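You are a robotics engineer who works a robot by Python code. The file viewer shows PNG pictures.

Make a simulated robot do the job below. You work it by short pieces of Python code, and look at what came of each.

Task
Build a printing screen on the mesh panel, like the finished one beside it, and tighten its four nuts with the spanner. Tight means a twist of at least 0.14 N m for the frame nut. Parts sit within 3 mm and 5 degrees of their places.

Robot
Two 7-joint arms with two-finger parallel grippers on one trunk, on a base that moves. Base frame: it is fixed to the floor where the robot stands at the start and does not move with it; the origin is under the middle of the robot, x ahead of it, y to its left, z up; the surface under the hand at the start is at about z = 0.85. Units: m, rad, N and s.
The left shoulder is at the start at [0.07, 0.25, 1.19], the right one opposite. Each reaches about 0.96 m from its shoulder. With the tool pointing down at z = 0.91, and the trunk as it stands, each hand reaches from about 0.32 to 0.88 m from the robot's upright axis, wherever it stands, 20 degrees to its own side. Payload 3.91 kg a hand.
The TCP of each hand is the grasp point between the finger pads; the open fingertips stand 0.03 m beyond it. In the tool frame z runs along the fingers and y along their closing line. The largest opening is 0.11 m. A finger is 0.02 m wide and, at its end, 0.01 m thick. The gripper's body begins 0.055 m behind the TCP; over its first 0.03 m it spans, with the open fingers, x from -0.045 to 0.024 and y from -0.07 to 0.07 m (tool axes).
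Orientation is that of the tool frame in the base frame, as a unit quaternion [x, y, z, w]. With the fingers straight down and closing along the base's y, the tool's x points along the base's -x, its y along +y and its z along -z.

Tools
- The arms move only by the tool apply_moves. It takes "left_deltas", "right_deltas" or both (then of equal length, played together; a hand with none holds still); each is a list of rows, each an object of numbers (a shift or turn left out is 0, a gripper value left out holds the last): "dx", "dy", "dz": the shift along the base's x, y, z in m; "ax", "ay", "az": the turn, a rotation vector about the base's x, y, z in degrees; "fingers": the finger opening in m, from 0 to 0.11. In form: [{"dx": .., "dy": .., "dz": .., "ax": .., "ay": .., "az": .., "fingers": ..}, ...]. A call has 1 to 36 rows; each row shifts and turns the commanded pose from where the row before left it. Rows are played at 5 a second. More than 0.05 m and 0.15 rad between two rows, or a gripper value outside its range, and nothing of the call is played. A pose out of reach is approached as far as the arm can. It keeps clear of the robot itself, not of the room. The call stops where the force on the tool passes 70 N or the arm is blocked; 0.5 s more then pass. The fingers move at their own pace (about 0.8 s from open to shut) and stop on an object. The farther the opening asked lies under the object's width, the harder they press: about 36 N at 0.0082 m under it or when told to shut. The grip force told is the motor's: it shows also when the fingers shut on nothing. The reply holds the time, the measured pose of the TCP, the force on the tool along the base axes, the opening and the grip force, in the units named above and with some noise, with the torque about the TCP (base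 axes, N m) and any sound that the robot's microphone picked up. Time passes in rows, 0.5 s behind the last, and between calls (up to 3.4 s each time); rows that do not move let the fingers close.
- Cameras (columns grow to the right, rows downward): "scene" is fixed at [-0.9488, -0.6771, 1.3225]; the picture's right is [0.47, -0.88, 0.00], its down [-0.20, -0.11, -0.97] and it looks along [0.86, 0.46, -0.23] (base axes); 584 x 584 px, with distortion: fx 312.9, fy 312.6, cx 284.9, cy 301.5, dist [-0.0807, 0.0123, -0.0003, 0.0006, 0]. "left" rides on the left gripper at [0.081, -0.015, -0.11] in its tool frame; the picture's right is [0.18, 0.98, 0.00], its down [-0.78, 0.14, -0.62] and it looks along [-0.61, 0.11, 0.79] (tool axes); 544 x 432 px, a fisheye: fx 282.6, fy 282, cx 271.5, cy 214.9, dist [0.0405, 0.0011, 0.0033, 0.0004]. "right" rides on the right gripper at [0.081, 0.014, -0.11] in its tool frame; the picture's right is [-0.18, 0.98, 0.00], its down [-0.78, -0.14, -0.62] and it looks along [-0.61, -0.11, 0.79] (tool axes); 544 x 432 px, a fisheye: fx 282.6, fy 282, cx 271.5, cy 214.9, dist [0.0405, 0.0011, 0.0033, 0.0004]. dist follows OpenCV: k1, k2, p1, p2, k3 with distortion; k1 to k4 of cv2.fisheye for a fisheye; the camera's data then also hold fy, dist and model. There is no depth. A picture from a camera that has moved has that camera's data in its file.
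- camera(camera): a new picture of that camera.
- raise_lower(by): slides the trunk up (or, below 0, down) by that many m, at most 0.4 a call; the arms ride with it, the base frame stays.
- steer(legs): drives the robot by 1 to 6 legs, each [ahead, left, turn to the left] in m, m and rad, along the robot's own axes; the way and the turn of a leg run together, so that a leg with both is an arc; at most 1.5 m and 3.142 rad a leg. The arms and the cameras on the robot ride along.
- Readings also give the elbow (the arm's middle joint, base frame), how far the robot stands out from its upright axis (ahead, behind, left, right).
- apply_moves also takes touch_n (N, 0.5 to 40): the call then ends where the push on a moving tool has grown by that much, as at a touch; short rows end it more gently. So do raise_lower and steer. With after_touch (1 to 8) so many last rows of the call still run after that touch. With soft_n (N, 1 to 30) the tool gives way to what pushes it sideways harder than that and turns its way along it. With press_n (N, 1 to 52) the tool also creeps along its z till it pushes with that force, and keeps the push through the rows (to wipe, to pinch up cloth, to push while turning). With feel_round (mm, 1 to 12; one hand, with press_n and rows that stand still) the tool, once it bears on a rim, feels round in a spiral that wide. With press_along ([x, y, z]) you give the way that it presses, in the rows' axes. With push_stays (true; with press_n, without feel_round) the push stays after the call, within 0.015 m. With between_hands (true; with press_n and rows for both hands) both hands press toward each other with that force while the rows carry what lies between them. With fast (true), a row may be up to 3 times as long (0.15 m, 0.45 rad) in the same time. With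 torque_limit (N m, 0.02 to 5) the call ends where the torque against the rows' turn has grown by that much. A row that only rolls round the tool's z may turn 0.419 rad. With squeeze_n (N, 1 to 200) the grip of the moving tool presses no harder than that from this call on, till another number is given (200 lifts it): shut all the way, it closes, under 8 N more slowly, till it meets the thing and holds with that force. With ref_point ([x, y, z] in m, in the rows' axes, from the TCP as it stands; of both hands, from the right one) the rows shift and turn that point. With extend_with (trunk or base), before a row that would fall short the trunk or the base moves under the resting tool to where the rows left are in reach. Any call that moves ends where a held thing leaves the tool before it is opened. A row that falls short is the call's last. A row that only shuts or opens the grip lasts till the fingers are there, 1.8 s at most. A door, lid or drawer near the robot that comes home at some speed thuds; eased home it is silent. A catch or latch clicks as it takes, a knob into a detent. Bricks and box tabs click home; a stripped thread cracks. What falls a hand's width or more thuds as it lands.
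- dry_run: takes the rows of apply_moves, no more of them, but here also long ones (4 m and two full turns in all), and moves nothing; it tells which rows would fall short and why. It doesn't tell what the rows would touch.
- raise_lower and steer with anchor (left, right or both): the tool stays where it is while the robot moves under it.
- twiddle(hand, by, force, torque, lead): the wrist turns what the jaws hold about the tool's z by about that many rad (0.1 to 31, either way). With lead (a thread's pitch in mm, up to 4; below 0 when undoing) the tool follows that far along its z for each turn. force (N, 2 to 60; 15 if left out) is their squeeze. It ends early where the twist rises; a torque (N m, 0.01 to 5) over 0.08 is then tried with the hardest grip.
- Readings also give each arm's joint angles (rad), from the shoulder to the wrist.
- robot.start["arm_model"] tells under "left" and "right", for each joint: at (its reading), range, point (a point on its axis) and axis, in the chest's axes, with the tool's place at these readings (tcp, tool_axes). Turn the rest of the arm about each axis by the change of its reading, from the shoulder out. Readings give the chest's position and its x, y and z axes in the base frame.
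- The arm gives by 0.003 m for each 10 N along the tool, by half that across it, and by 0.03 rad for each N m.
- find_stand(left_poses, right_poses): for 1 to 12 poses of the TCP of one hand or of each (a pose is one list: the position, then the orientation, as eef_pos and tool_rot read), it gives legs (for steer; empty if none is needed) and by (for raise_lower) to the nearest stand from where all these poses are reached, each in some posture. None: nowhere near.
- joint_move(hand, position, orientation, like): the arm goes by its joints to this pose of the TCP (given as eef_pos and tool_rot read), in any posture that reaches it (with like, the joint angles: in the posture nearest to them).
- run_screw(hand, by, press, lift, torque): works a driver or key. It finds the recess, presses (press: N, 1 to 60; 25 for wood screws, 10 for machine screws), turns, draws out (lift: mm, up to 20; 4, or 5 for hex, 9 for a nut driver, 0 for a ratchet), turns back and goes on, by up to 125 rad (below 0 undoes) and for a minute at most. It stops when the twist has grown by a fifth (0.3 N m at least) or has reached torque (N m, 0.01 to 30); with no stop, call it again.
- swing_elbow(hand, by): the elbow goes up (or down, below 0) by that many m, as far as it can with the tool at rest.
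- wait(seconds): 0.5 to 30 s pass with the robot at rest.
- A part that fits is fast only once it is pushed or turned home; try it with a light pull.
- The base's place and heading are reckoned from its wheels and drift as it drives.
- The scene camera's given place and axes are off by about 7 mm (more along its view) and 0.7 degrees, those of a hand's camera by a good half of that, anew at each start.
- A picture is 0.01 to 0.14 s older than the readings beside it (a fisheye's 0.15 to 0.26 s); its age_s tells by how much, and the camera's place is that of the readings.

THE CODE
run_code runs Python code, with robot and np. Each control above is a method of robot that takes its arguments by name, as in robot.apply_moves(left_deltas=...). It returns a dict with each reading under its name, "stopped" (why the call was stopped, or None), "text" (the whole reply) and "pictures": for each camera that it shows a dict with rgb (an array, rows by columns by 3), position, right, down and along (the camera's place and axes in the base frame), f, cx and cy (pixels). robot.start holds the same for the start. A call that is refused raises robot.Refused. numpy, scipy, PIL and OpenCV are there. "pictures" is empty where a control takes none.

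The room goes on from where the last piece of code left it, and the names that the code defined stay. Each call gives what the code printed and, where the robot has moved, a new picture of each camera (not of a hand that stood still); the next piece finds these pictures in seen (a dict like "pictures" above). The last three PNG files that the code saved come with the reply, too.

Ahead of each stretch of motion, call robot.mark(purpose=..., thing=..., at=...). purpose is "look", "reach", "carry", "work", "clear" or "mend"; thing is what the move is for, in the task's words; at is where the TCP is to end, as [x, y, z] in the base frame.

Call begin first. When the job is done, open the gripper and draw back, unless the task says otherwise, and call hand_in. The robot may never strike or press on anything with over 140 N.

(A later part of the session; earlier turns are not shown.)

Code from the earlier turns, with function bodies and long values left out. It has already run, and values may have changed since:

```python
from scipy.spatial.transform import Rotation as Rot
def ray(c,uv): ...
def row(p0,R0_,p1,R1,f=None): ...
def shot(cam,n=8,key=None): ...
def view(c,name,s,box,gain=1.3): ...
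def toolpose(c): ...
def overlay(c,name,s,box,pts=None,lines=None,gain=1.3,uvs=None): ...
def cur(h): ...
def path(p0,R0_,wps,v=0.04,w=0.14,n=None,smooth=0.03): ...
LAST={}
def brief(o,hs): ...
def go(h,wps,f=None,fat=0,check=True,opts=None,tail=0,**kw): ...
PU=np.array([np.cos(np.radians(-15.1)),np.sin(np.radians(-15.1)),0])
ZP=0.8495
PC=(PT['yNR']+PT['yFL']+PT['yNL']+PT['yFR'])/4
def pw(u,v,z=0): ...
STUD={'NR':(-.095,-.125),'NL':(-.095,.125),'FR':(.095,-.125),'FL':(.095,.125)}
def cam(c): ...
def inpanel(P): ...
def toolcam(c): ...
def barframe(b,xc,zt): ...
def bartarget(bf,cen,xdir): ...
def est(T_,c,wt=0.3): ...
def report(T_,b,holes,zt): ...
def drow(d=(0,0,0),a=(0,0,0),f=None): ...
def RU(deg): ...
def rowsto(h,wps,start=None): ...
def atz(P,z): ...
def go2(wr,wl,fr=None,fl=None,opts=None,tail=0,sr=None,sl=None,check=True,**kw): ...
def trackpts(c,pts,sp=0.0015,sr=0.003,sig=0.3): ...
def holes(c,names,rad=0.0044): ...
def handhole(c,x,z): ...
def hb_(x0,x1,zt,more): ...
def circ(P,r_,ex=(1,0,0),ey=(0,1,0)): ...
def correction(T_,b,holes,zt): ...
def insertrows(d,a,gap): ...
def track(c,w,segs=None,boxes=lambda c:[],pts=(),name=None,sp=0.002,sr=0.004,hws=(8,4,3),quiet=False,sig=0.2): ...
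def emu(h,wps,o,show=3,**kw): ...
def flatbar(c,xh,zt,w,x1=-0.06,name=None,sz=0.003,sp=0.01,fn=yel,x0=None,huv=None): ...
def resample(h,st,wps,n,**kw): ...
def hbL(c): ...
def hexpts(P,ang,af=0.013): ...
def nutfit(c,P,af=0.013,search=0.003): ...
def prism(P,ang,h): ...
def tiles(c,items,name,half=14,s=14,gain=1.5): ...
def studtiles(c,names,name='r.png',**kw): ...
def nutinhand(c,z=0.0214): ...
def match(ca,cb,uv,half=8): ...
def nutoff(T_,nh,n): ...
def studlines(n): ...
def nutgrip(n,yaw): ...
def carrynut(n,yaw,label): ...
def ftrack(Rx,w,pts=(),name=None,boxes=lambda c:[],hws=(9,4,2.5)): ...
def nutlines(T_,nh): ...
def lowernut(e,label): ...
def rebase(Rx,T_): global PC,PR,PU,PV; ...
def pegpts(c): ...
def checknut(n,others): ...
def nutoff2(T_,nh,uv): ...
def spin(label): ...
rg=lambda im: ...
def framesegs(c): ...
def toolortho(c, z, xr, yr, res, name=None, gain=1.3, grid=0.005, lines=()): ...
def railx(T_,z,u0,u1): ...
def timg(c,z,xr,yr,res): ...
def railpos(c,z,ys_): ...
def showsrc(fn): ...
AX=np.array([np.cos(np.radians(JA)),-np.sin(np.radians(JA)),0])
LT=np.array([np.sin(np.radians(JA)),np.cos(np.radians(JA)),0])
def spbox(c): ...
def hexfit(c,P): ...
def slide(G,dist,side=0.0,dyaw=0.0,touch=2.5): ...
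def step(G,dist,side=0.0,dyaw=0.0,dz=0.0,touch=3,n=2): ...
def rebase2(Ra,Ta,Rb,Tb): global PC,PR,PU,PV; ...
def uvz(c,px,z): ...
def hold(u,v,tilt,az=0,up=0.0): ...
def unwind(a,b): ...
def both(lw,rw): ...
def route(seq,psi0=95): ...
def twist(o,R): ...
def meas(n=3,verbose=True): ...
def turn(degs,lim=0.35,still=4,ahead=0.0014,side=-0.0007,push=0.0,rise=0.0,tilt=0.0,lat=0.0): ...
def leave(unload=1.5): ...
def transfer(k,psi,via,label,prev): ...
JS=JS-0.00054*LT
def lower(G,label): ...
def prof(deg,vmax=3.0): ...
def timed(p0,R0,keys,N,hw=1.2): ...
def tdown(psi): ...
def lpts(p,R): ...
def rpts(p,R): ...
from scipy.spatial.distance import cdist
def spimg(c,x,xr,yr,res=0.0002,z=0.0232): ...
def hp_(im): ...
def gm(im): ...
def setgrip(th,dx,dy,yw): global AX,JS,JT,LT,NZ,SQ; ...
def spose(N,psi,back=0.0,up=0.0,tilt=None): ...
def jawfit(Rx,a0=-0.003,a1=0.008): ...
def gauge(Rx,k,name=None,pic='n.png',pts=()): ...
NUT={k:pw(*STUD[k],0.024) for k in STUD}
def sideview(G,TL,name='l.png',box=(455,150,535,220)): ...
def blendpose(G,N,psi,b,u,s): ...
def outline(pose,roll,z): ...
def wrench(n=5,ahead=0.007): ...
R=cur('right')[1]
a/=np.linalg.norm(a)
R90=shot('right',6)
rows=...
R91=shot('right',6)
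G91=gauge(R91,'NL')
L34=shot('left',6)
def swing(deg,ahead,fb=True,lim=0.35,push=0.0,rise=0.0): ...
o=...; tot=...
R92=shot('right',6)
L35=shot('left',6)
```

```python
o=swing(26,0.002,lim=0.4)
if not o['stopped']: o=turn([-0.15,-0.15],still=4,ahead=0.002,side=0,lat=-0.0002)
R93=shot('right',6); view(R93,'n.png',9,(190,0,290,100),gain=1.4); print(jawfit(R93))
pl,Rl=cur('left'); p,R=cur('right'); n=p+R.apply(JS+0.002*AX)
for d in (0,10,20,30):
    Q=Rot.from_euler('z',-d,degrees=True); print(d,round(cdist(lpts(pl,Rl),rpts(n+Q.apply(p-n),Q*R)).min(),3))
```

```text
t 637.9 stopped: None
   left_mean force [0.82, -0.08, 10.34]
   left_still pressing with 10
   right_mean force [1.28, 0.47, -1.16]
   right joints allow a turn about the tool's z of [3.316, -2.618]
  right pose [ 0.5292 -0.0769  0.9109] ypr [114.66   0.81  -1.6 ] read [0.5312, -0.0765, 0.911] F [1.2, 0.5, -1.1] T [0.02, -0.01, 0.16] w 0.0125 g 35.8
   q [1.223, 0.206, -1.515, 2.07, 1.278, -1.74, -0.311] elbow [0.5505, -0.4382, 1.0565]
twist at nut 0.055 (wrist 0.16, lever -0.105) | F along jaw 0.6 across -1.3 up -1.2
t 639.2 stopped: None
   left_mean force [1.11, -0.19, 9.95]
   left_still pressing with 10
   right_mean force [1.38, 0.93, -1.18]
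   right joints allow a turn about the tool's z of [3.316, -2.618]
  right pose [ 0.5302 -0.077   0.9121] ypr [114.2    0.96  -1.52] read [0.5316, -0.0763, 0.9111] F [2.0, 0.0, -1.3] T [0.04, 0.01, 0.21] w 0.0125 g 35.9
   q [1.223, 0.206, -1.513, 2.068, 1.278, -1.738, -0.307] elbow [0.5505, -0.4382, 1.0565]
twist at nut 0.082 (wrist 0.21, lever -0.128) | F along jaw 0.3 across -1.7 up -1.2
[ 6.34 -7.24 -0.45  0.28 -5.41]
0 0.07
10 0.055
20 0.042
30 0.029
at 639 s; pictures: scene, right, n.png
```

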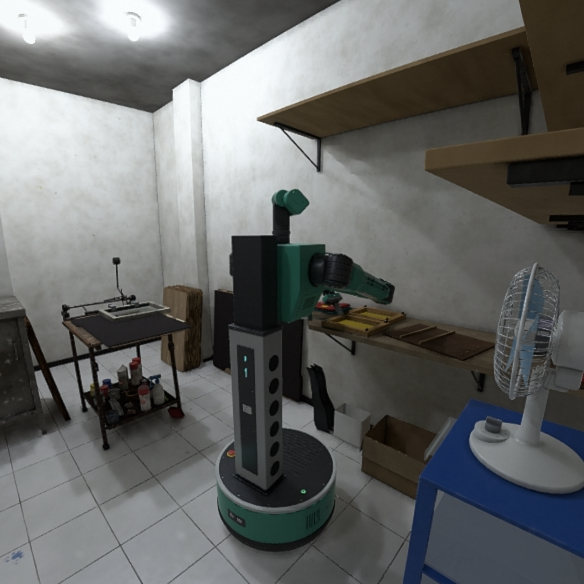

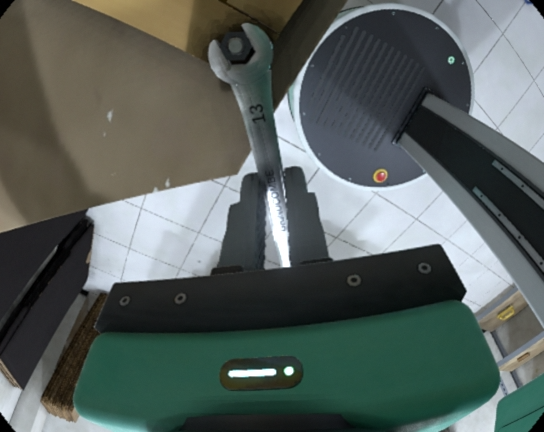

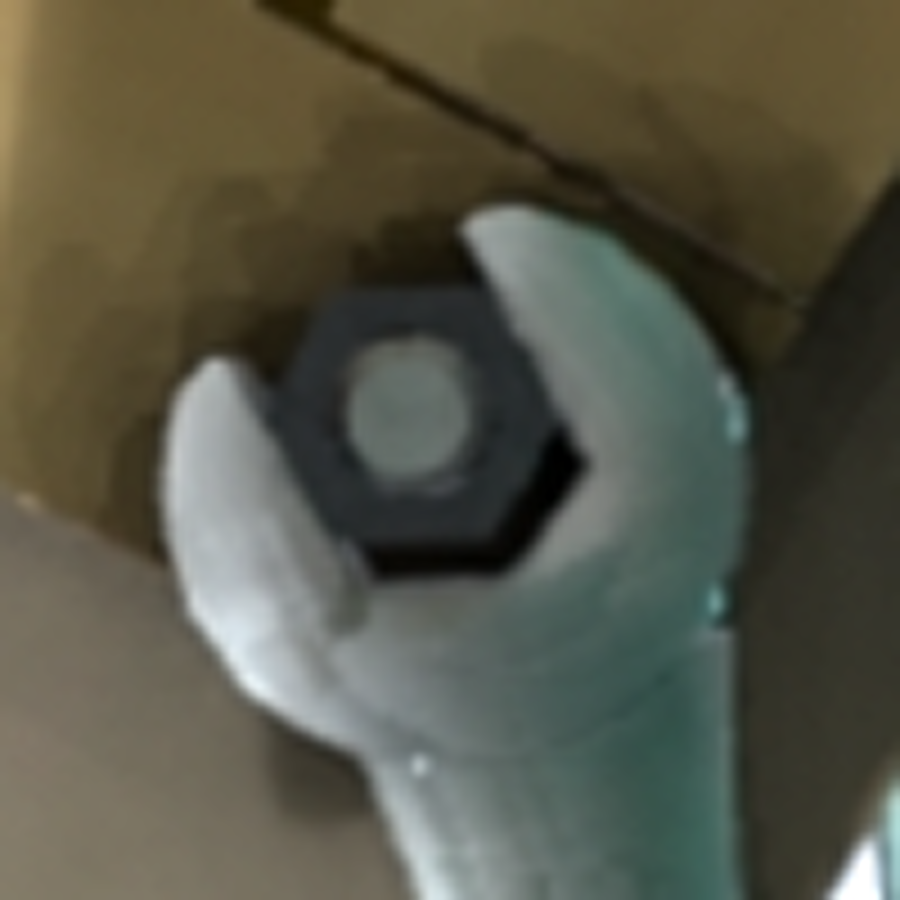

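```python
L36=shot('left',6); TL=ftrack(L36,0.0)
rp=R.apply(JS+0.002*AX)
for d in (28,40,50):
    Q=Rot.from_euler('z',-d,degrees=True); print(d,robot.dry_run(right_deltas=[row(p,R,n+Q.apply(p-n),Q*R)])['text'])
x=(Rot.from_matrix(TL['tool'][1])*Rot.from_matrix(toolpose(L36)[1]).inv()).as_rotvec()[2]
if abs(x-0.014)<0.012:
    LAST['F']=(0.3,-1.7)
    o=swing(28,0.002,lim=0.4)
    if not o['stopped']: meas(1,False)
```

```text
track: n 155 med 0.16 corr mm/mrad [-3.   2.1 -1.6 -3.6 -4.3 14.2] sd [0.18 0.15 0.41 2.02 2.48 0.97] bias 0.07 {0: (25, -0.1), 1: (28, -0.0), 2: (36, -0.05), 3: (19, 1.59), 4: (20, 0.04), 6: (27, 0.17)} pts []
28 every row is in reach
40 every row is in reach
50 every row is in reach
t 643.4 stopped: None
   left_mean force [1.08, 0.02, 10.03]
   left_still pressing with 10
   right_mean force [1.35, -0.11, -1.41]
   right joints allow a turn about the tool's z of [2.967, -3.142]
  right pose [ 0.568  -0.0682  0.9122] ypr [86.43  1.61 -0.78] read [0.5686, -0.0672, 0.9111] F [1.6, 0.2, -1.0] T [-0.01, -0.06, 0.25] w 0.0125 g 35.7
   q [1.244, 0.194, -1.503, 1.955, 1.299, -1.705, 0.084] elbow [0.5577, -0.4341, 1.0628]
twist at nut 0.146 (wrist 0.25, lever -0.104) | F along jaw 0.5 across -1.3 up -1.4
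F [ 1.05  0.56 -0.82] T [-0.01 -0.05  0.2 ] left F [ 0.72  0.22 10.47]
twist at nut 0.120 (wrist 0.20, lever -0.080) | F along jaw -0.3 across -1.2 up -0.8
at 644 s; pictures: scene, right
```

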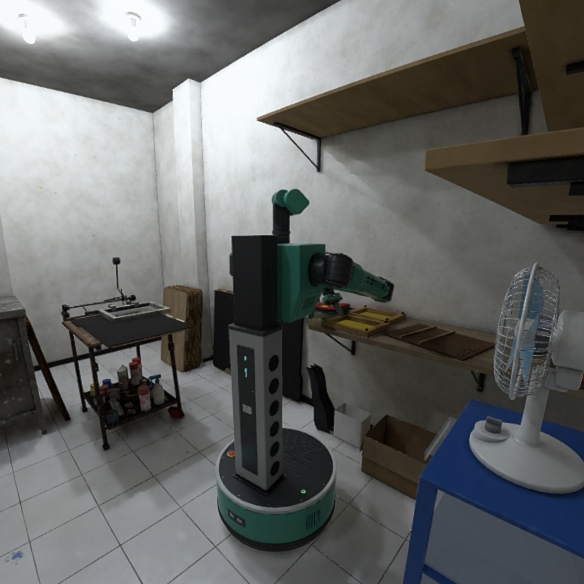

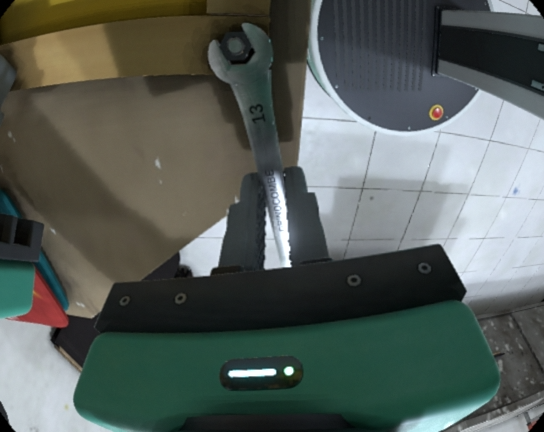

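```python
R94=shot('right',8); L37=shot('left',8); tc=toolcam(R94)
def onx(uv,x):
    d=np.ravel(ray(tc,np.array(uv,float))); o_=np.array(tc['position']); return o_+d*(x-o_[0])/d[0]
for nm,uv in (('plate front L',(114,283)),('plate front R',(441,245)),('plate back L',(96,329)),('plate back R',(467,291)),('green L',(74,400)),('green R',(499,378)),('green top L',(100,335)),('green top R',(462,303))):
    print(nm,[np.round(onx(uv,x),4) for x in (0.018,0.024)])
pl,Rl=cur('left'); p,R=cur('right'); n=p+R.apply(JS+0.002*AX)
for d in (20,30,35,40,50):
    Q=Rot.from_euler('z',-d,degrees=True); print(d,robot.dry_run(right_deltas=[row(p,R,n+Q.apply(p-n),Q*R)])['text'][:150])
box=lambda p,R,hy,z0,z1:[p+R.apply(q) for q in [(0.024,hy,z0),(-0.045,hy,z0),(-0.045,hy,z1),(0.024,hy,z1),(0.024,hy,z0)]]
overlay(cam(R94),'r.png',5,(0,150,140,380),lines=[box(pl,Rl,0.07,-0.055,-0.085),box(pl,Rl,0.05,-0.055,-0.085)],gain=2.0)
view(L37,'l.png',2,(0,0,544,432))
S=shot('scene',6); view(S,'s.png',10,(305,275,405,335),gain=1.6)
```

```text
plate front L [array([ 0.018 , -0.058 , -0.0511]), array([ 0.024 , -0.0515, -0.0565])]
plate front R [array([ 0.018 ,  0.0567, -0.0513]), array([ 0.024 ,  0.0527, -0.0567])]
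plate back L [array([ 0.018 , -0.0569, -0.0713]), array([ 0.024 , -0.0505, -0.0748])]
plate back R [array([ 0.018 ,  0.0568, -0.0703]), array([ 0.024 ,  0.0528, -0.0739])]
green L [array([ 0.018 , -0.0549, -0.096 ]), array([ 0.024 , -0.0486, -0.0973])]
green R [array([ 0.018 ,  0.0544, -0.0961]), array([ 0.024 ,  0.0506, -0.0974])]
green top L [array([ 0.018 , -0.0541, -0.0735]), array([ 0.024 , -0.0479, -0.0768])]
green top R [array([ 0.018 ,  0.0535, -0.0736]), array([ 0.024 ,  0.0498, -0.0769])]
20 every row is in reach
30 every row is in reach
35 every row is in reach
40 every row is in reach
50 every row is in reach
at 644 s; pictures: scene, r.png, l.png, s.png
```

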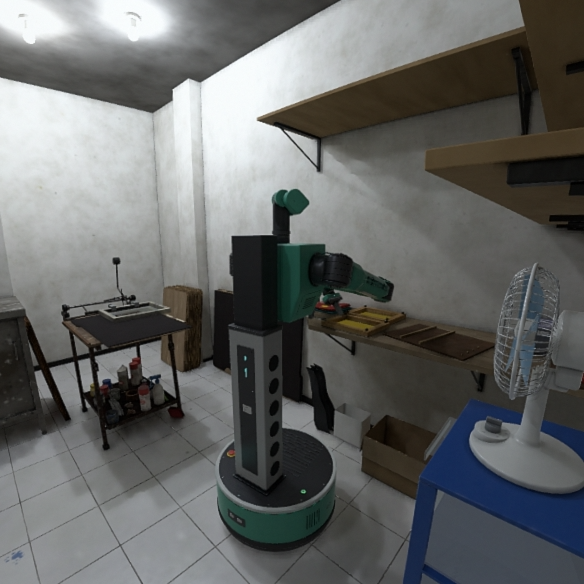

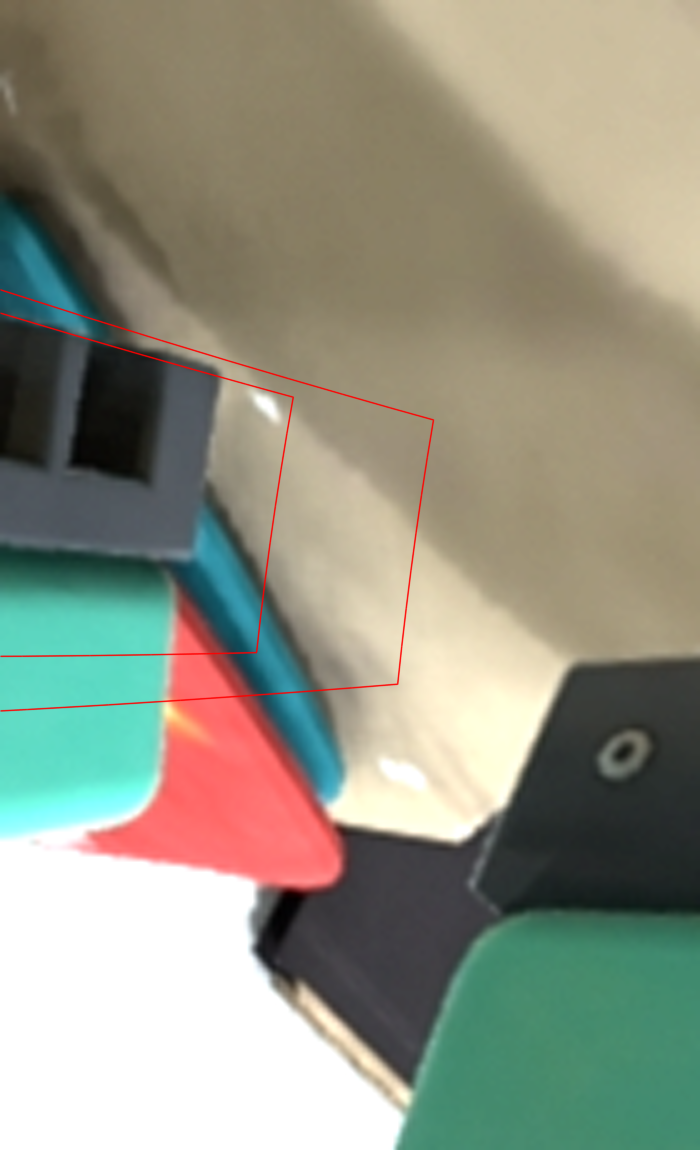

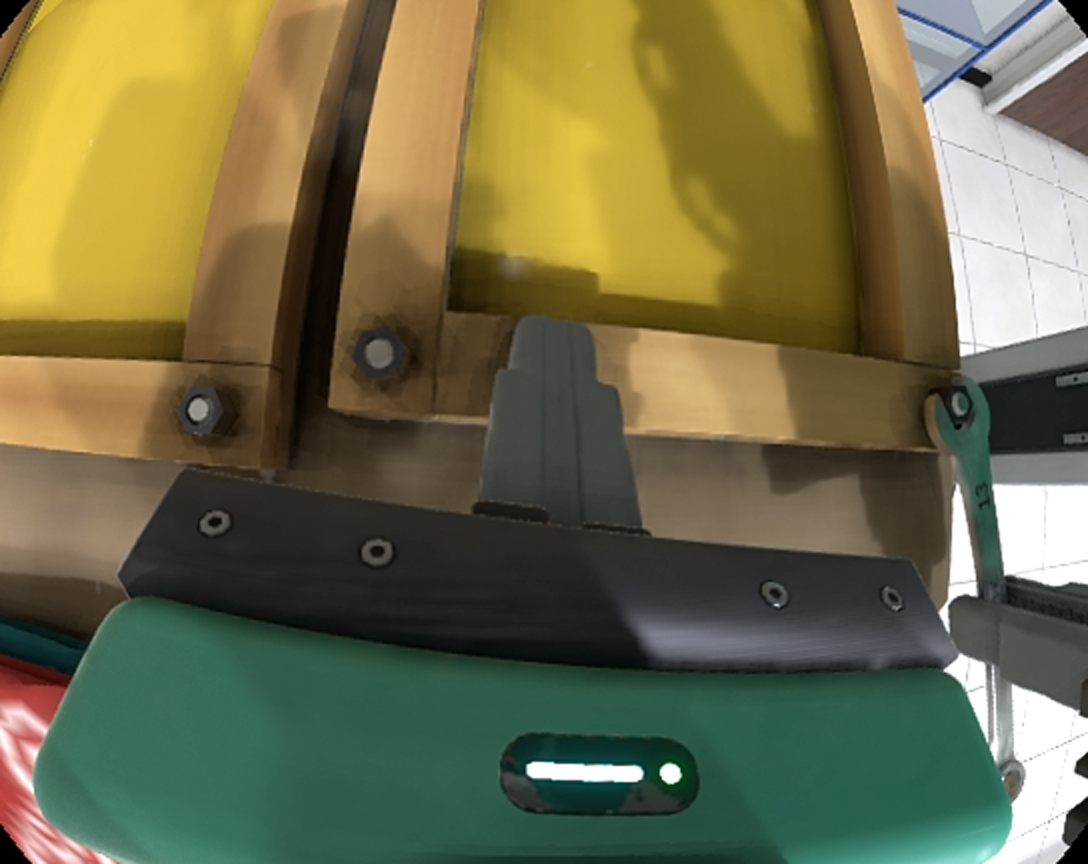

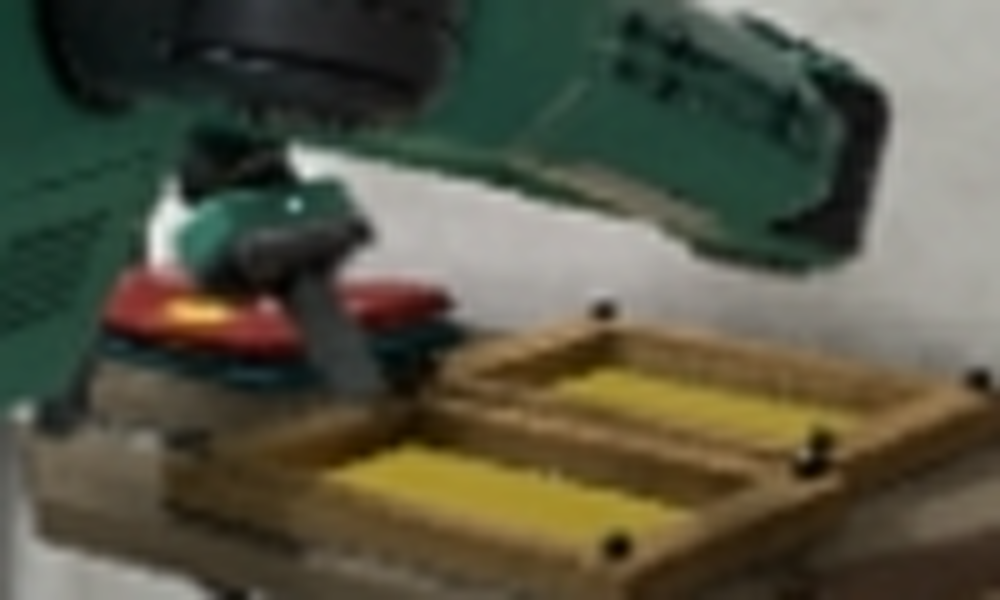

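```python
LAST['F']=(0.1,-1.25); LAST['tau']=0.13
o=swing(28,0.002,lim=0.4)
if not o['stopped']: o=turn([-0.15,-0.15],still=4,ahead=0.002,side=0,lat=-0.0002)
R95=shot('right',6); view(R95,'n.png',9,(190,0,290,100),gain=1.6); print(jawfit(R95))
L38=shot('left',6); TL=ftrack(L38,0.0); view(L38,'l.png',2,(0,0,544,432))
```

```text
t 646.4 stopped: stopped in row 8 (right hand): the torque grew by the amount asked; the commanded pose is now the measured one
   left_still pressing with 10
   right joints allow a turn about the tool's z of [2.793, -3.316]
   stopped in row 8 (right hand) the torque grew by the amount asked; the commanded pose is now the measured one
  right pose [ 0.5931 -0.0717  0.9118] ypr [68.25  1.73 -0.27] read [0.5923, -0.0713, 0.9105] F [2.6, -0.4, -0.3] T [-0.01, -0.05, 0.24] w 0.0126 g 35.8
   q [1.225, 0.201, -1.461, 1.897, 1.286, -1.716, 0.323] elbow [0.5551, -0.439, 1.0562]
twist at nut 0.040 (wrist 0.24, lever -0.200) | F along jaw 0.2 across -2.6 up -0.3
[ 5.92 -7.62 -0.85  0.13 -3.13]
track: n 179 med 0.11 corr mm/mrad [-2.8  2.2 -1.   4.3 -0.7 18.9] sd [0.15 0.13 0.28 2.19 2.06 0.8 ] bias 0.14 {0: (28, -0.06), 1: (28, 0.02), 2: (36, -0.02), 3: (10, 1.98), 4: (33, -0.01), 6: (44, -0.03)} pts []
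at 646 s; pictures: scene, right, n.png, l.png
```

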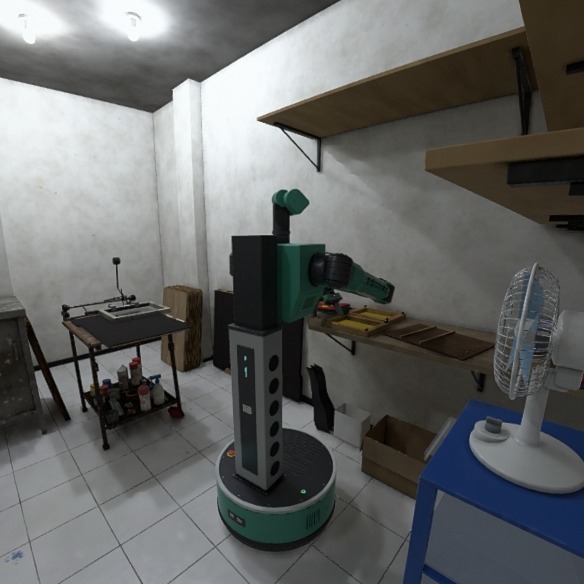

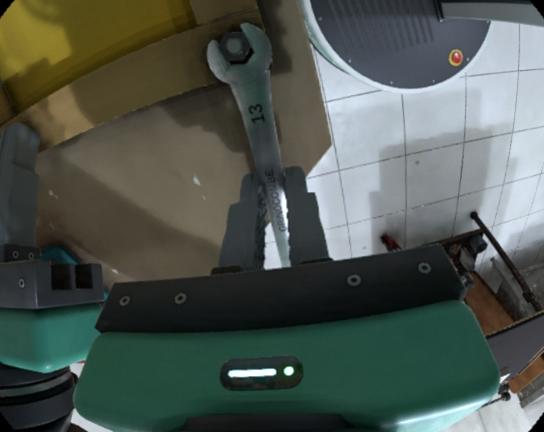

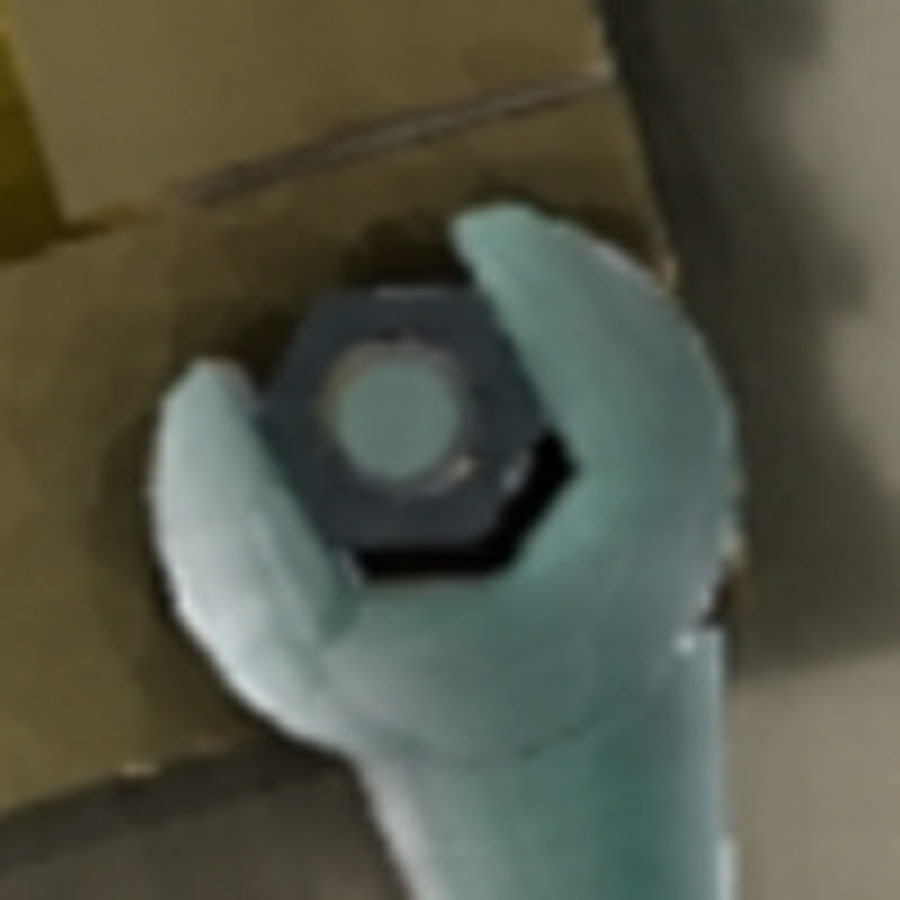

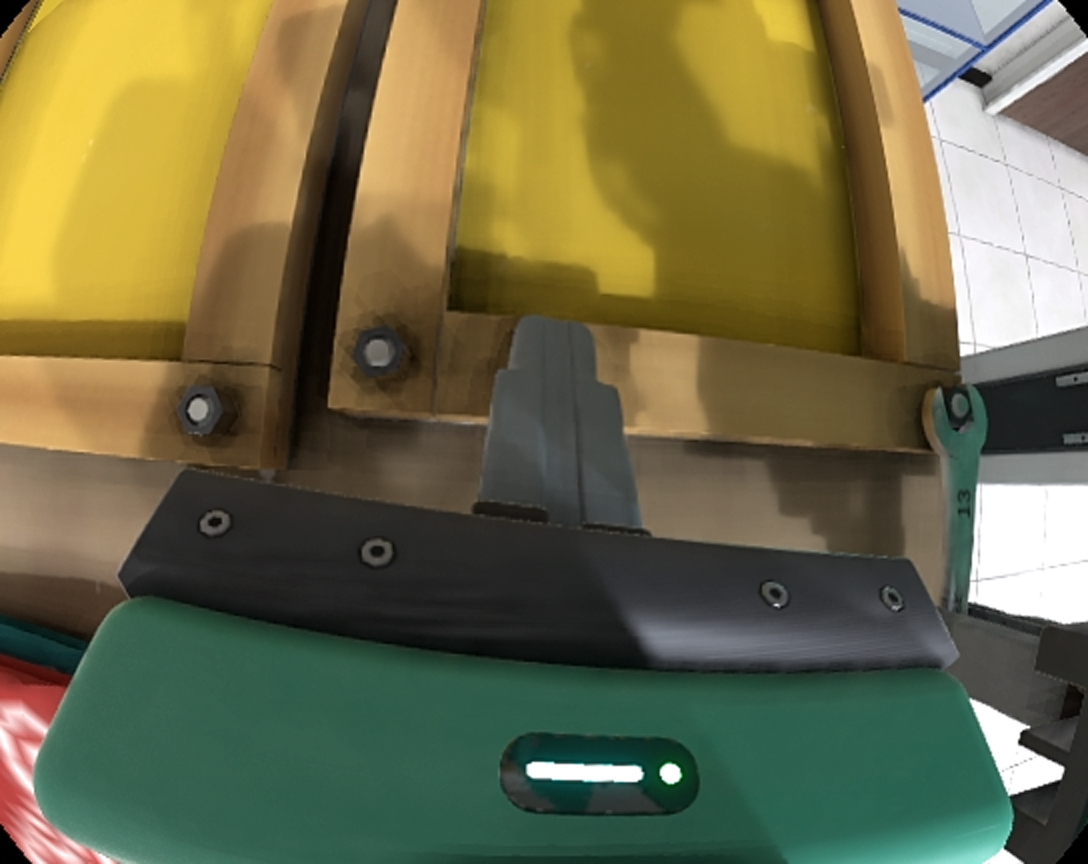

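```python
def body(p,R,fingers=True):
    g=[[x,y,z] for x in np.linspace(-.027,.025,6) for y in np.linspace(-.053,.053,11) for z in np.linspace(-.056,-.125,7)]
    g+=[[0.047*np.cos(t),0.047*np.sin(t),z] for t in np.linspace(0,2*np.pi,16) for z in (-.13,-.15,-.17,-.19,-.21)]
    g+=[[x,y,z] for x in (-.011,.011) for y in (-.02,.02) for z in np.linspace(-.05,.033,6)]
    return p+R.apply(g)
pl,Rl=cur('left'); p,R=cur('right'); n=p+R.apply(JS+0.002*AX)
for d in (0,8,16,24):
    Q=Rot.from_euler('z',-d,degrees=True); D=cdist(body(pl,Rl),body(n+Q.apply(p-n),Q*R)); print(d,round(D.min(),3))
Q=Rot.from_euler('z',-8,degrees=True)
if cdist(body(pl,Rl),body(n+Q.apply(p-n),Q*R)).min()>0.02:
    o=turn([-0.3,-0.6,-1,-1.3,-1.3,-1.2,-0.9,-0.6,-0.3,-0.2,-0.15,-0.15],lim=0.4,still=4,ahead=0.002,side=-0.0008,lat=-0.0016)
    if not o['stopped']: o=turn([-0.15,-0.15],still=4,ahead=0.002,side=-0.0008,lat=-0.0002)
    R96=shot('right',6); print(jawfit(R96))
```

```text
0 0.041
8 0.027
16 0.014
24 0.003
t 648.4 stopped: stopped in row 6 (right hand): the torque grew by the amount asked; the commanded pose is now the measured one
   left_still pressing with 10
   right joints allow a turn about the tool's z of [2.793, -3.316]
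   stopped in row 6 (right hand) the torque grew by the amount asked; the commanded pose is now the measured one
  right pose [ 0.5989 -0.073   0.913 ] ypr [65.03  1.78  0.12] read [0.5971, -0.0726, 0.9101] F [1.2, -0.1, -0.9] T [0.03, -0.05, 0.26] w 0.0126 g 35.8
   q [1.22, 0.202, -1.452, 1.885, 1.285, -1.716, 0.363] elbow [0.5529, -0.4382, 1.0527]
twist at nut 0.172 (wrist 0.26, lever -0.088) | F along jaw -0.0 across -1.2 up -0.9
[ 5.88 -7.71 -0.91 -0.11 -1.04]
at 648 s; pictures: scene, right
```

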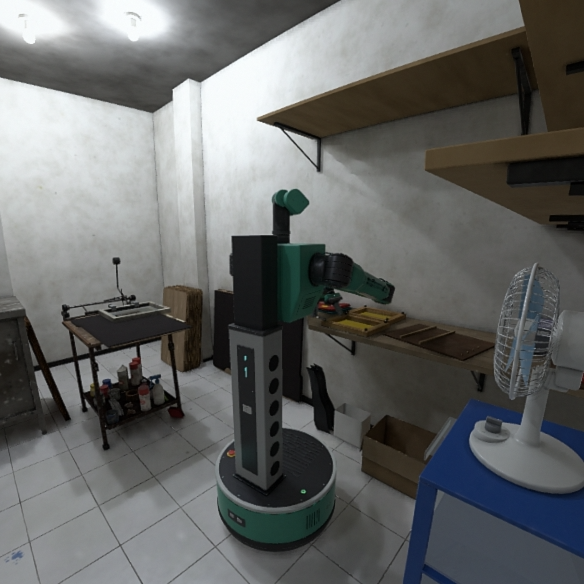

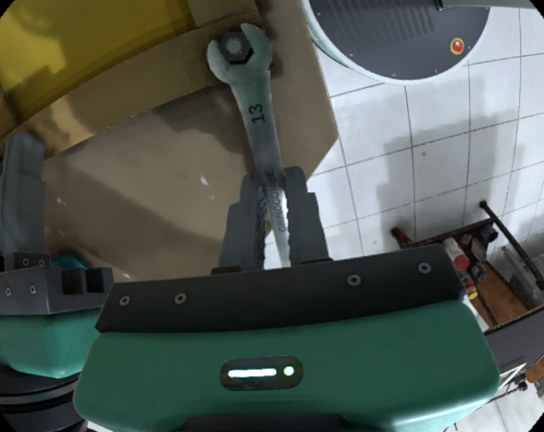

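```python
L39=shot('left',6); TL=ftrack(L39,0.0)
meas(2,False)
for i in range(3):
    if LAST['tau']>0.28: break
    o=turn([-0.15,-0.15],still=4,ahead=0.002,side=-0.0008,lat=-0.0003)
    if o['stopped']: break
```

```text
track: n 178 med 0.17 corr mm/mrad [-4.9  3.7  0.1 -3.8 -4.8 27.7] sd [0.15 0.13 0.27 1.78 2.01 0.84] bias 0.02 {0: (28, -0.1), 1: (28, 0.0), 2: (36, -0.04), 3: (11, 1.32), 4: (37, 0.11), 6: (38, -0.07)} pts []
F [ 2.14  0.43 -0.99] T [ 0.03  -0.035  0.27 ] left F [ 1.72 -0.85 10.24]
twist at nut 0.130 (wrist 0.27, lever -0.140) | F along jaw -0.7 across -2.1 up -1.0
t 651.0 stopped: None
   left_mean force [1.66, -0.94, 10.05]
   left_still pressing with 10
   right_mean force [2.3, 0.59, -1.18]
   right joints allow a turn about the tool's z of [2.793, -1.92]
  right pose [ 0.5977 -0.0727  0.9123] ypr [64.94  1.75  0.19] read [0.5972, -0.0728, 0.9102] F [3.0, 1.7, -1.0] T [0.07, 0.01, 0.34] w 0.0126 g 35.9
   q [1.22, 0.204, -1.45, 1.887, 1.283, -1.716, 0.365] elbow [0.5536, -0.4363, 1.0544]
twist at nut 0.194 (wrist 0.34, lever -0.146) | F along jaw -0.8 across -2.2 up -1.2
t 652.3 stopped: None
   left_mean force [2.05, -1.52, 10.06]
   left_still pressing with 10
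   right_mean force [0.92, 2.15, -0.78]
   right joints allow a turn about the tool's z of [2.793, -1.92]
  right pose [ 0.5992 -0.0733  0.9118] ypr [64.46  1.82  0.23] read [0.5994, -0.0736, 0.9116] F [0.5, 3.2, -0.8] T [0.04, -0.05, 0.27] w 0.0126 g 36.1
   q [1.22, 0.206, -1.45, 1.887, 1.283, -1.714, 0.372] elbow [0.5516, -0.4391, 1.0549]
twist at nut 0.270 (wrist 0.27, lever 0.000) | F along jaw -2.2 across -0.6 up -0.8
t 653.6 stopped: None
   left_mean force [2.01, -1.21, 9.96]
   left_still pressing with 10
   right_mean force [1.83, 2.35, -0.98]
   right joints allow a turn about the tool's z of [2.793, -1.92]
  right pose [ 0.5993 -0.0733  0.9118] ypr [64.33  1.81  0.25] read [0.5996, -0.0737, 0.9116] F [1.7, 2.3, -0.2] T [0.04, 0.0, 0.26] w 0.0126 g 35.5
   q [1.22, 0.206, -1.449, 1.887, 1.283, -1.714, 0.374] elbow [0.5531, -0.4396, 1.0577]
twist at nut 0.202 (wrist 0.26, lever -0.058) | F along jaw -2.5 across -1.4 up -1.0
at 654 s; pictures: scene
```

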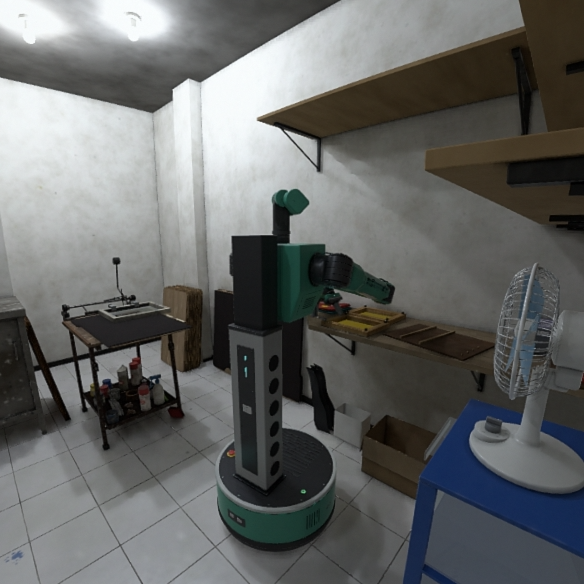

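```python
p,R=cur('right'); a=R.apply(AX); a[2]=0; a/=np.linalg.norm(a); l=R.apply(LT); l[2]=0
robot.mark(purpose='clear',thing='spanner off the near-left nut',at=[float(x) for x in p-0.016*a])
rp=R.apply(JS+0.002*AX-0.0008*LT)
rows=[drow(-0.0003*l-0.0003*a,(0,0,0.9)),drow(-0.0003*l-0.0003*a,(0,0,0.9))]+[drow(-a*d) for d in (0.0015,0.0025,0.003,0.003,0.003,0.002)]
o=robot.apply_moves(right_deltas=rows,ref_point=[float(x) for x in rp],touch_n=7); brief(o,['right'])
R97=shot('right',6); view(R97,'n.png',9,(190,0,290,100),gain=1.6); print(jawfit(R97))
L40=shot('left',6); TL=ftrack(L40,0.0)
```

```text
t 655.7 stopped: None
   left_still pressing with 10
   right joints allow a turn about the tool's z of [2.793, -1.745]
  right pose [ 0.5997 -0.0582  0.9115] ypr [66.09  1.84 -0.07] read [0.6002, -0.0552, 0.9116] F [0.5, -0.8, -1.4] T [0.0, -0.03, -0.02] w 0.0125 g 36.1
   q [1.223, 0.161, -1.456, 1.85, 1.283, -1.717, 0.353] elbow [0.5591, -0.4209, 1.0554]
[ 6.54 -6.14  0.2   0.31 -2.05]
track: n 183 med 0.19 corr mm/mrad [-4.9  3.7  0.2 -3.7 -5.6 27.3] sd [0.15 0.13 0.28 1.69 2.01 0.85] bias -0.02 {0: (28, -0.09), 1: (28, 0.04), 2: (36, -0.05), 3: (12, 1.64), 4: (37, -0.01), 6: (42, 0.11)} pts []
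at 656 s; pictures: scene, right, n.png
```

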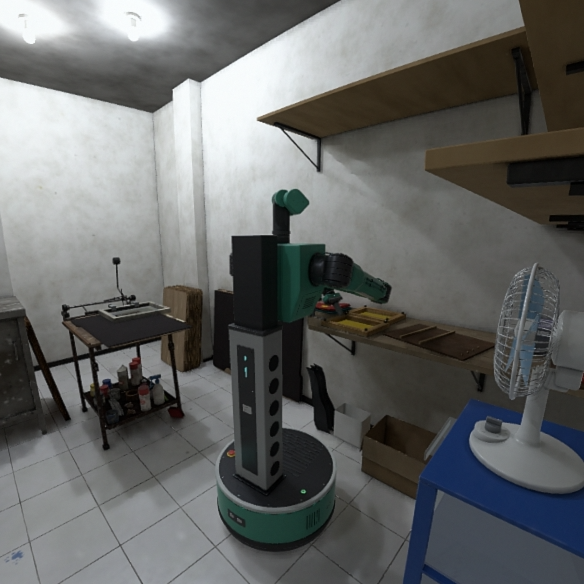

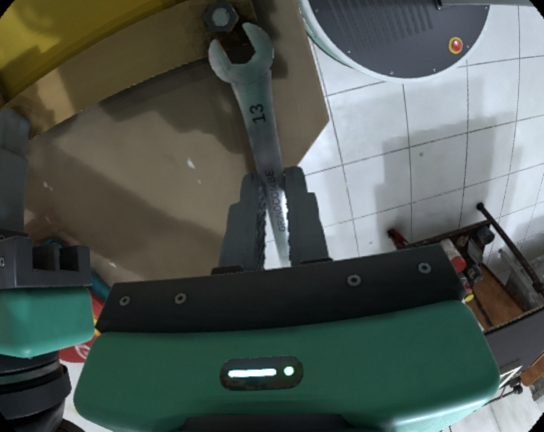

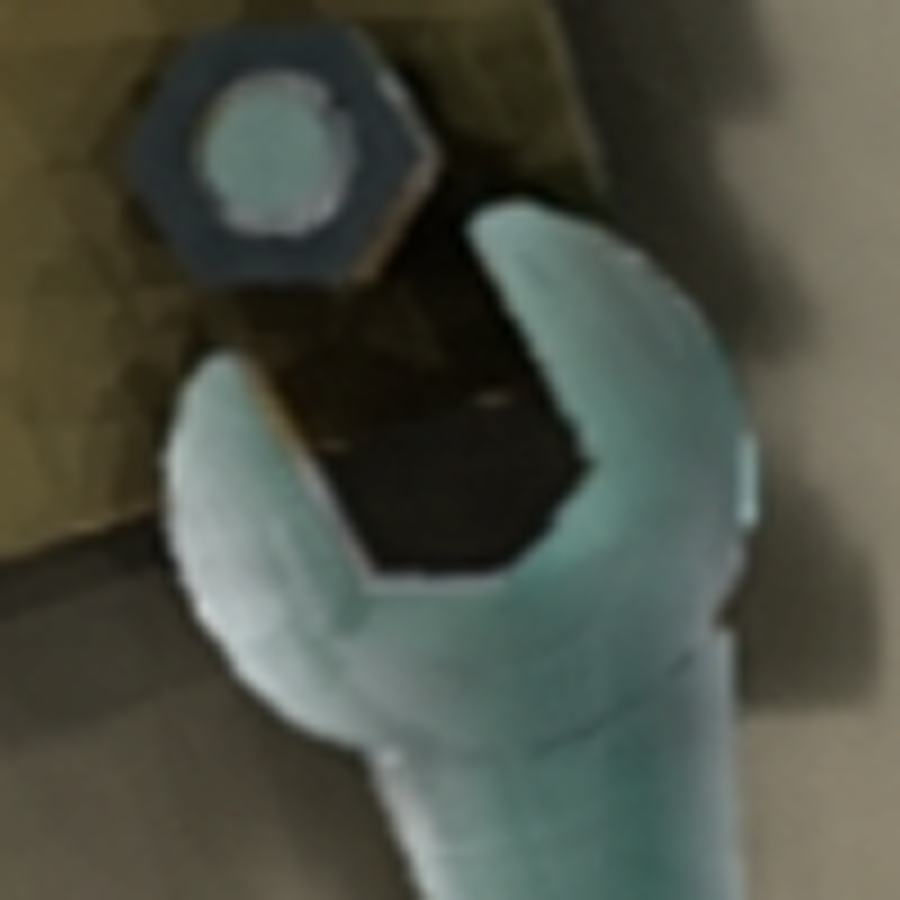

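```python
rebase(L40,TL); PC=PC+[-0.0012,0.002,0]; NUT={k:pw(*STUD[k],0.024) for k in STUD}; HD=np.degrees(np.arctan2(PU[1],PU[0])); print(NUT)
hv=spose(NUT['NR'],35,0.0165,0.017)
p,R=cur('right'); print(inpanel(p),inpanel(hv[0]))
wps=[(atz(p,0.945)-0.01*PU,R),(pw(-0.095,0.08,0.1),tdown(58)),(hv[0]+[0,0,0.02],hv[1]),hv]
P_=path(p,R,wps,v=0.028,w=0.1,smooth=0.015); pl,Rl=cur('left')
def rall(p,R): return np.vstack([body(p,R),p+R.apply([[x,0,0.025] for x in np.linspace(-.088,.088,10)]+[[x,y,z] for x in (.05,.11) for y in (-.02,.045) for z in (-.09,-.14)])])
def lall(p,R): return np.vstack([body(p,R),p+R.apply([[x,y,z] for x in (.05,.11) for y in (-.045,.02) for z in (-.09,-.14)])])
dm=[round(cdist(lall(pl,Rl),rall(*q)).min(),3) for q in P_]; print(dm)
robot.mark(purpose='carry',thing='spanner to the near-right nut',at=[float(x) for x in hv[0]])
if min(dm)>0.025:
    o=go('right',wps,v=0.028,w=0.1,smooth=0.015)
    R98=shot('right',8); G98=gauge(R98,'NR',name='t.png')
```

```text
panel moved mm [  2.6037 -11.1354   0.    ] heading -19.020571784381367
{'NR': array([ 0.4868, -0.3816,  0.8735]), 'NL': array([ 0.5683, -0.1453,  0.8735]), 'FR': array([ 0.6664, -0.4436,  0.8735]), 'FL': array([ 0.7479, -0.2072,  0.8735])}
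[-0.0936  0.2176  0.062 ] [-0.0465 -0.0467  0.0786]
[np.float64(0.044), np.float64(0.049), np.float64(0.047), np.float64(0.045), np.float64(0.05), np.float64(0.063), np.float64(0.067), np.float64(0.073), np.float64(0.075), np.float64(0.072), np.float64(0.073), np.float64(0.086), np.float64(0.094), np.float64(0.091)]
t 659.0 stopped: None
   left_still pressing with 10
   right joints allow a turn about the tool's z of [2.443, -3.491]
  right pose [ 0.5576 -0.3225  0.9296] ypr [34.66  0.88  0.55] read [0.5584, -0.323, 0.9287] F [0.2, 0.4, -0.2] T [-0.03, 0.03, 0.0] w 0.0125 g 36.0
   q [1.203, 0.899, -1.37, 2.246, 1.351, -1.637, 0.569] elbow [0.3939, -0.6572, 1.097]
track: n 208 med 0.11 corr mm/mrad [-1.2  0.8 -1.   7.1 -2.  -1.6] sd [0.15 0.19 0.34 2.6  2.66 0.54] bias -0.1 {0: (17, 0.0), 2: (14, -0.01), 4: (37, -0.1), 5: (33, 0.2), 6: (59, -0.06), 7: (48, 0.07)} pts []
tool [ 0.5565 -0.3216  0.9283] yaw 35.23 | nut [ 0.487  -0.3813  0.884 ] ang 19.7 af 13.0 e 0.044 | ahead 17.66 side -2.03 | jaw mid over wood 23.7 fingertips 21.0 | yaw needs -1.1 | jaw [ 6.79 -6.13  0.33  4.   -0.8 ]
at 659 s; pictures: scene, right, t.png, n.png
```

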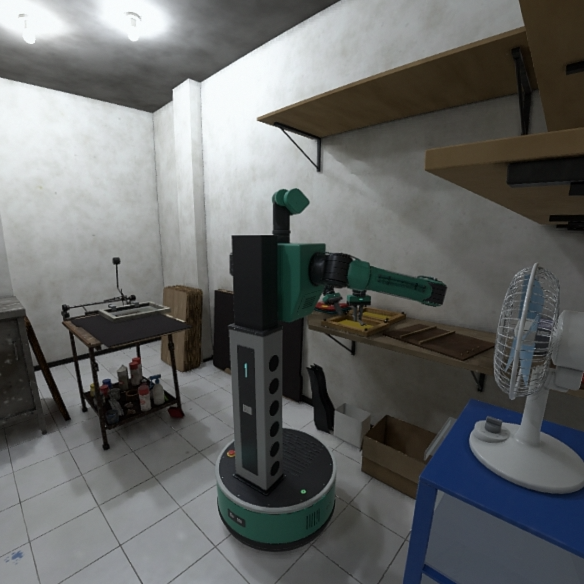

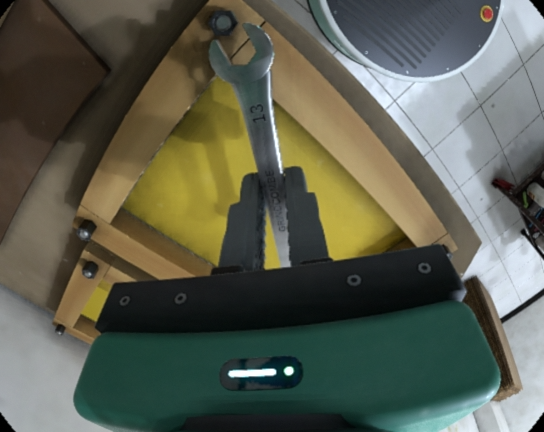

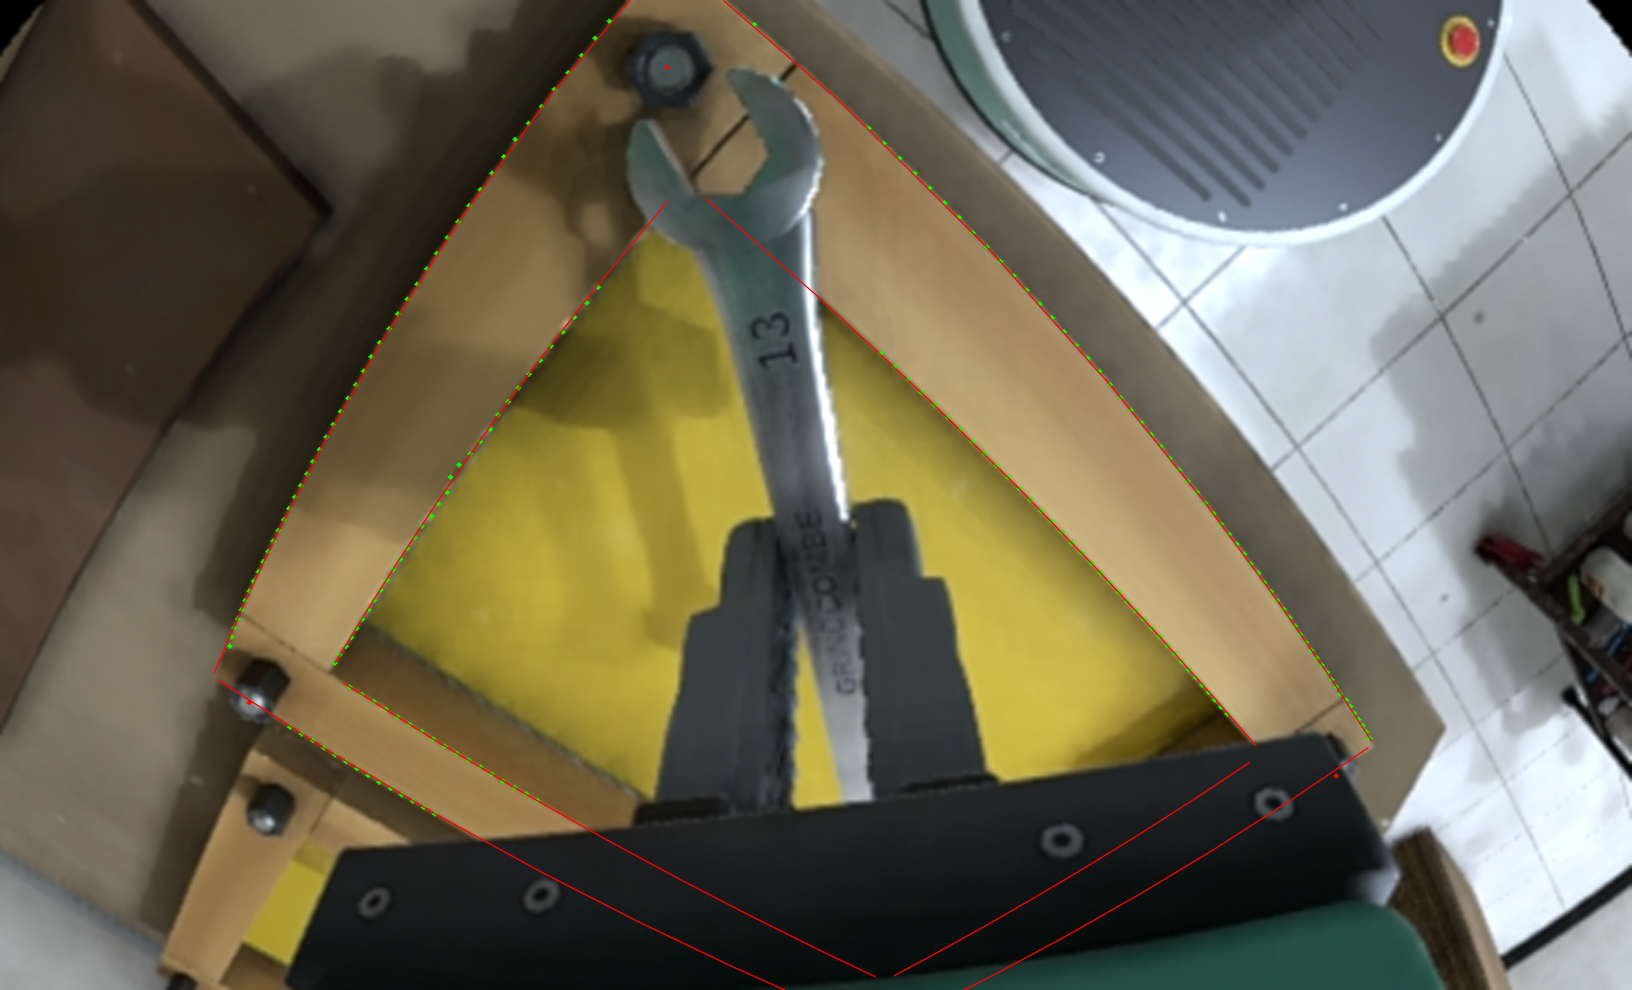

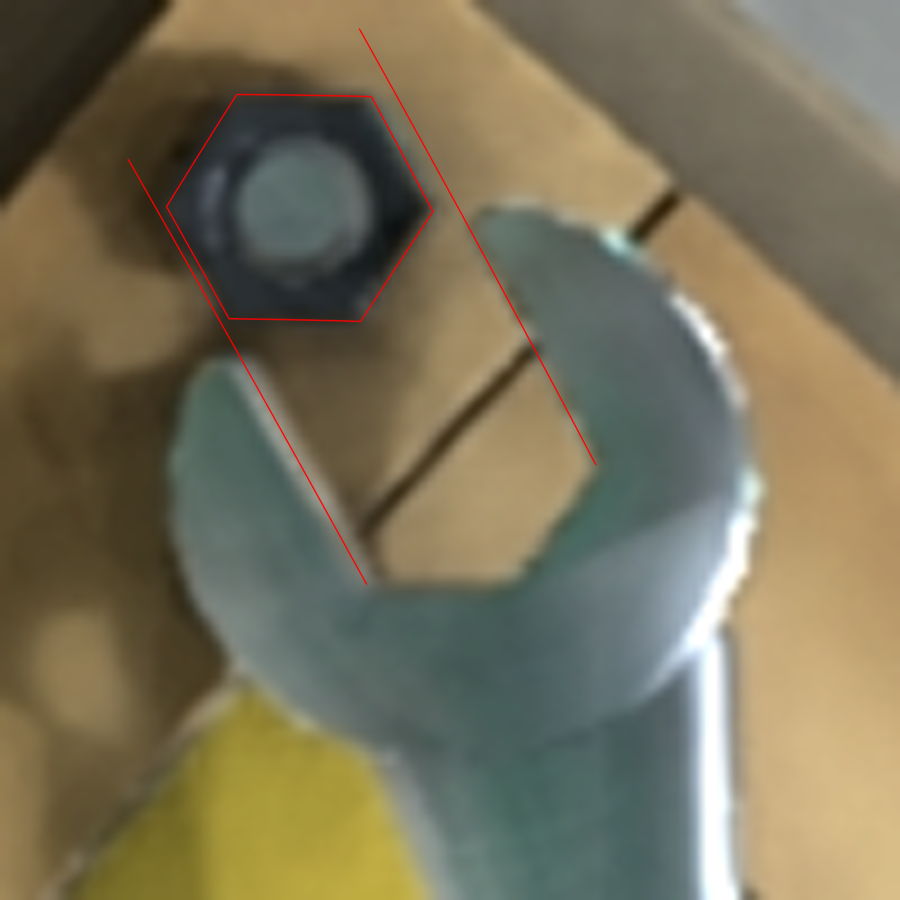

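```python
G=G98; psi=G['psi']+G['need']; N=atz(G['N'],ZP+0.024)
robot.mark(purpose='carry',thing='spanner onto the near-right nut',at=[float(x) for x in spose(N,psi)[0]])
W=[spose(N,psi,b,u) for b,u in ((0.0185,0.011),(0.0188,0.005),(0.0185,0.002),(0.0175,0.0007),(0.016,0.0005))]
o=robot.apply_moves(right_deltas=rowsto('right',W,start=(G['p'],G['R'])),touch_n=3); brief(o,['right'])
R99=shot('right',8); G99=gauge(R99,'NR')
```

```text
t 660.5 stopped: None
   left_still pressing with 10
   right joints allow a turn about the tool's z of [2.443, -3.491]
  right pose [ 0.5598 -0.3259  0.9134] ypr [33.51  1.45  0.34] read [0.5591, -0.3262, 0.9112] F [0.3, 0.0, -1.2] T [-0.04, 0.0, 0.0] w 0.0125 g 36.1
   q [1.175, 0.901, -1.386, 2.222, 1.321, -1.618, 0.564] elbow [0.3936, -0.6561, 1.0925]
track: n 193 med 0.11 corr mm/mrad [ 0.4  1.6 -2.3 10.4 -4.3  1.2] sd [0.11 0.14 0.31 2.59 2.56 0.49] bias -0.1 {0: (11, -0.03), 2: (8, -0.05), 4: (34, -0.09), 5: (33, 0.18), 6: (61, -0.07), 7: (46, 0.09)} pts []
tool [ 0.5604 -0.3241  0.9106] yaw 34.22 | nut [ 0.487  -0.3812  0.884 ] ang 19.0 af 13.3 e 0.051 | ahead 16.76 side 0.94 | jaw mid over wood 6.7 fingertips 3.1 | yaw needs -0.7 | jaw [ 6.69 -6.56  0.07 -0.02 -2.66]
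at 660 s; pictures: scene, right, n.png
```

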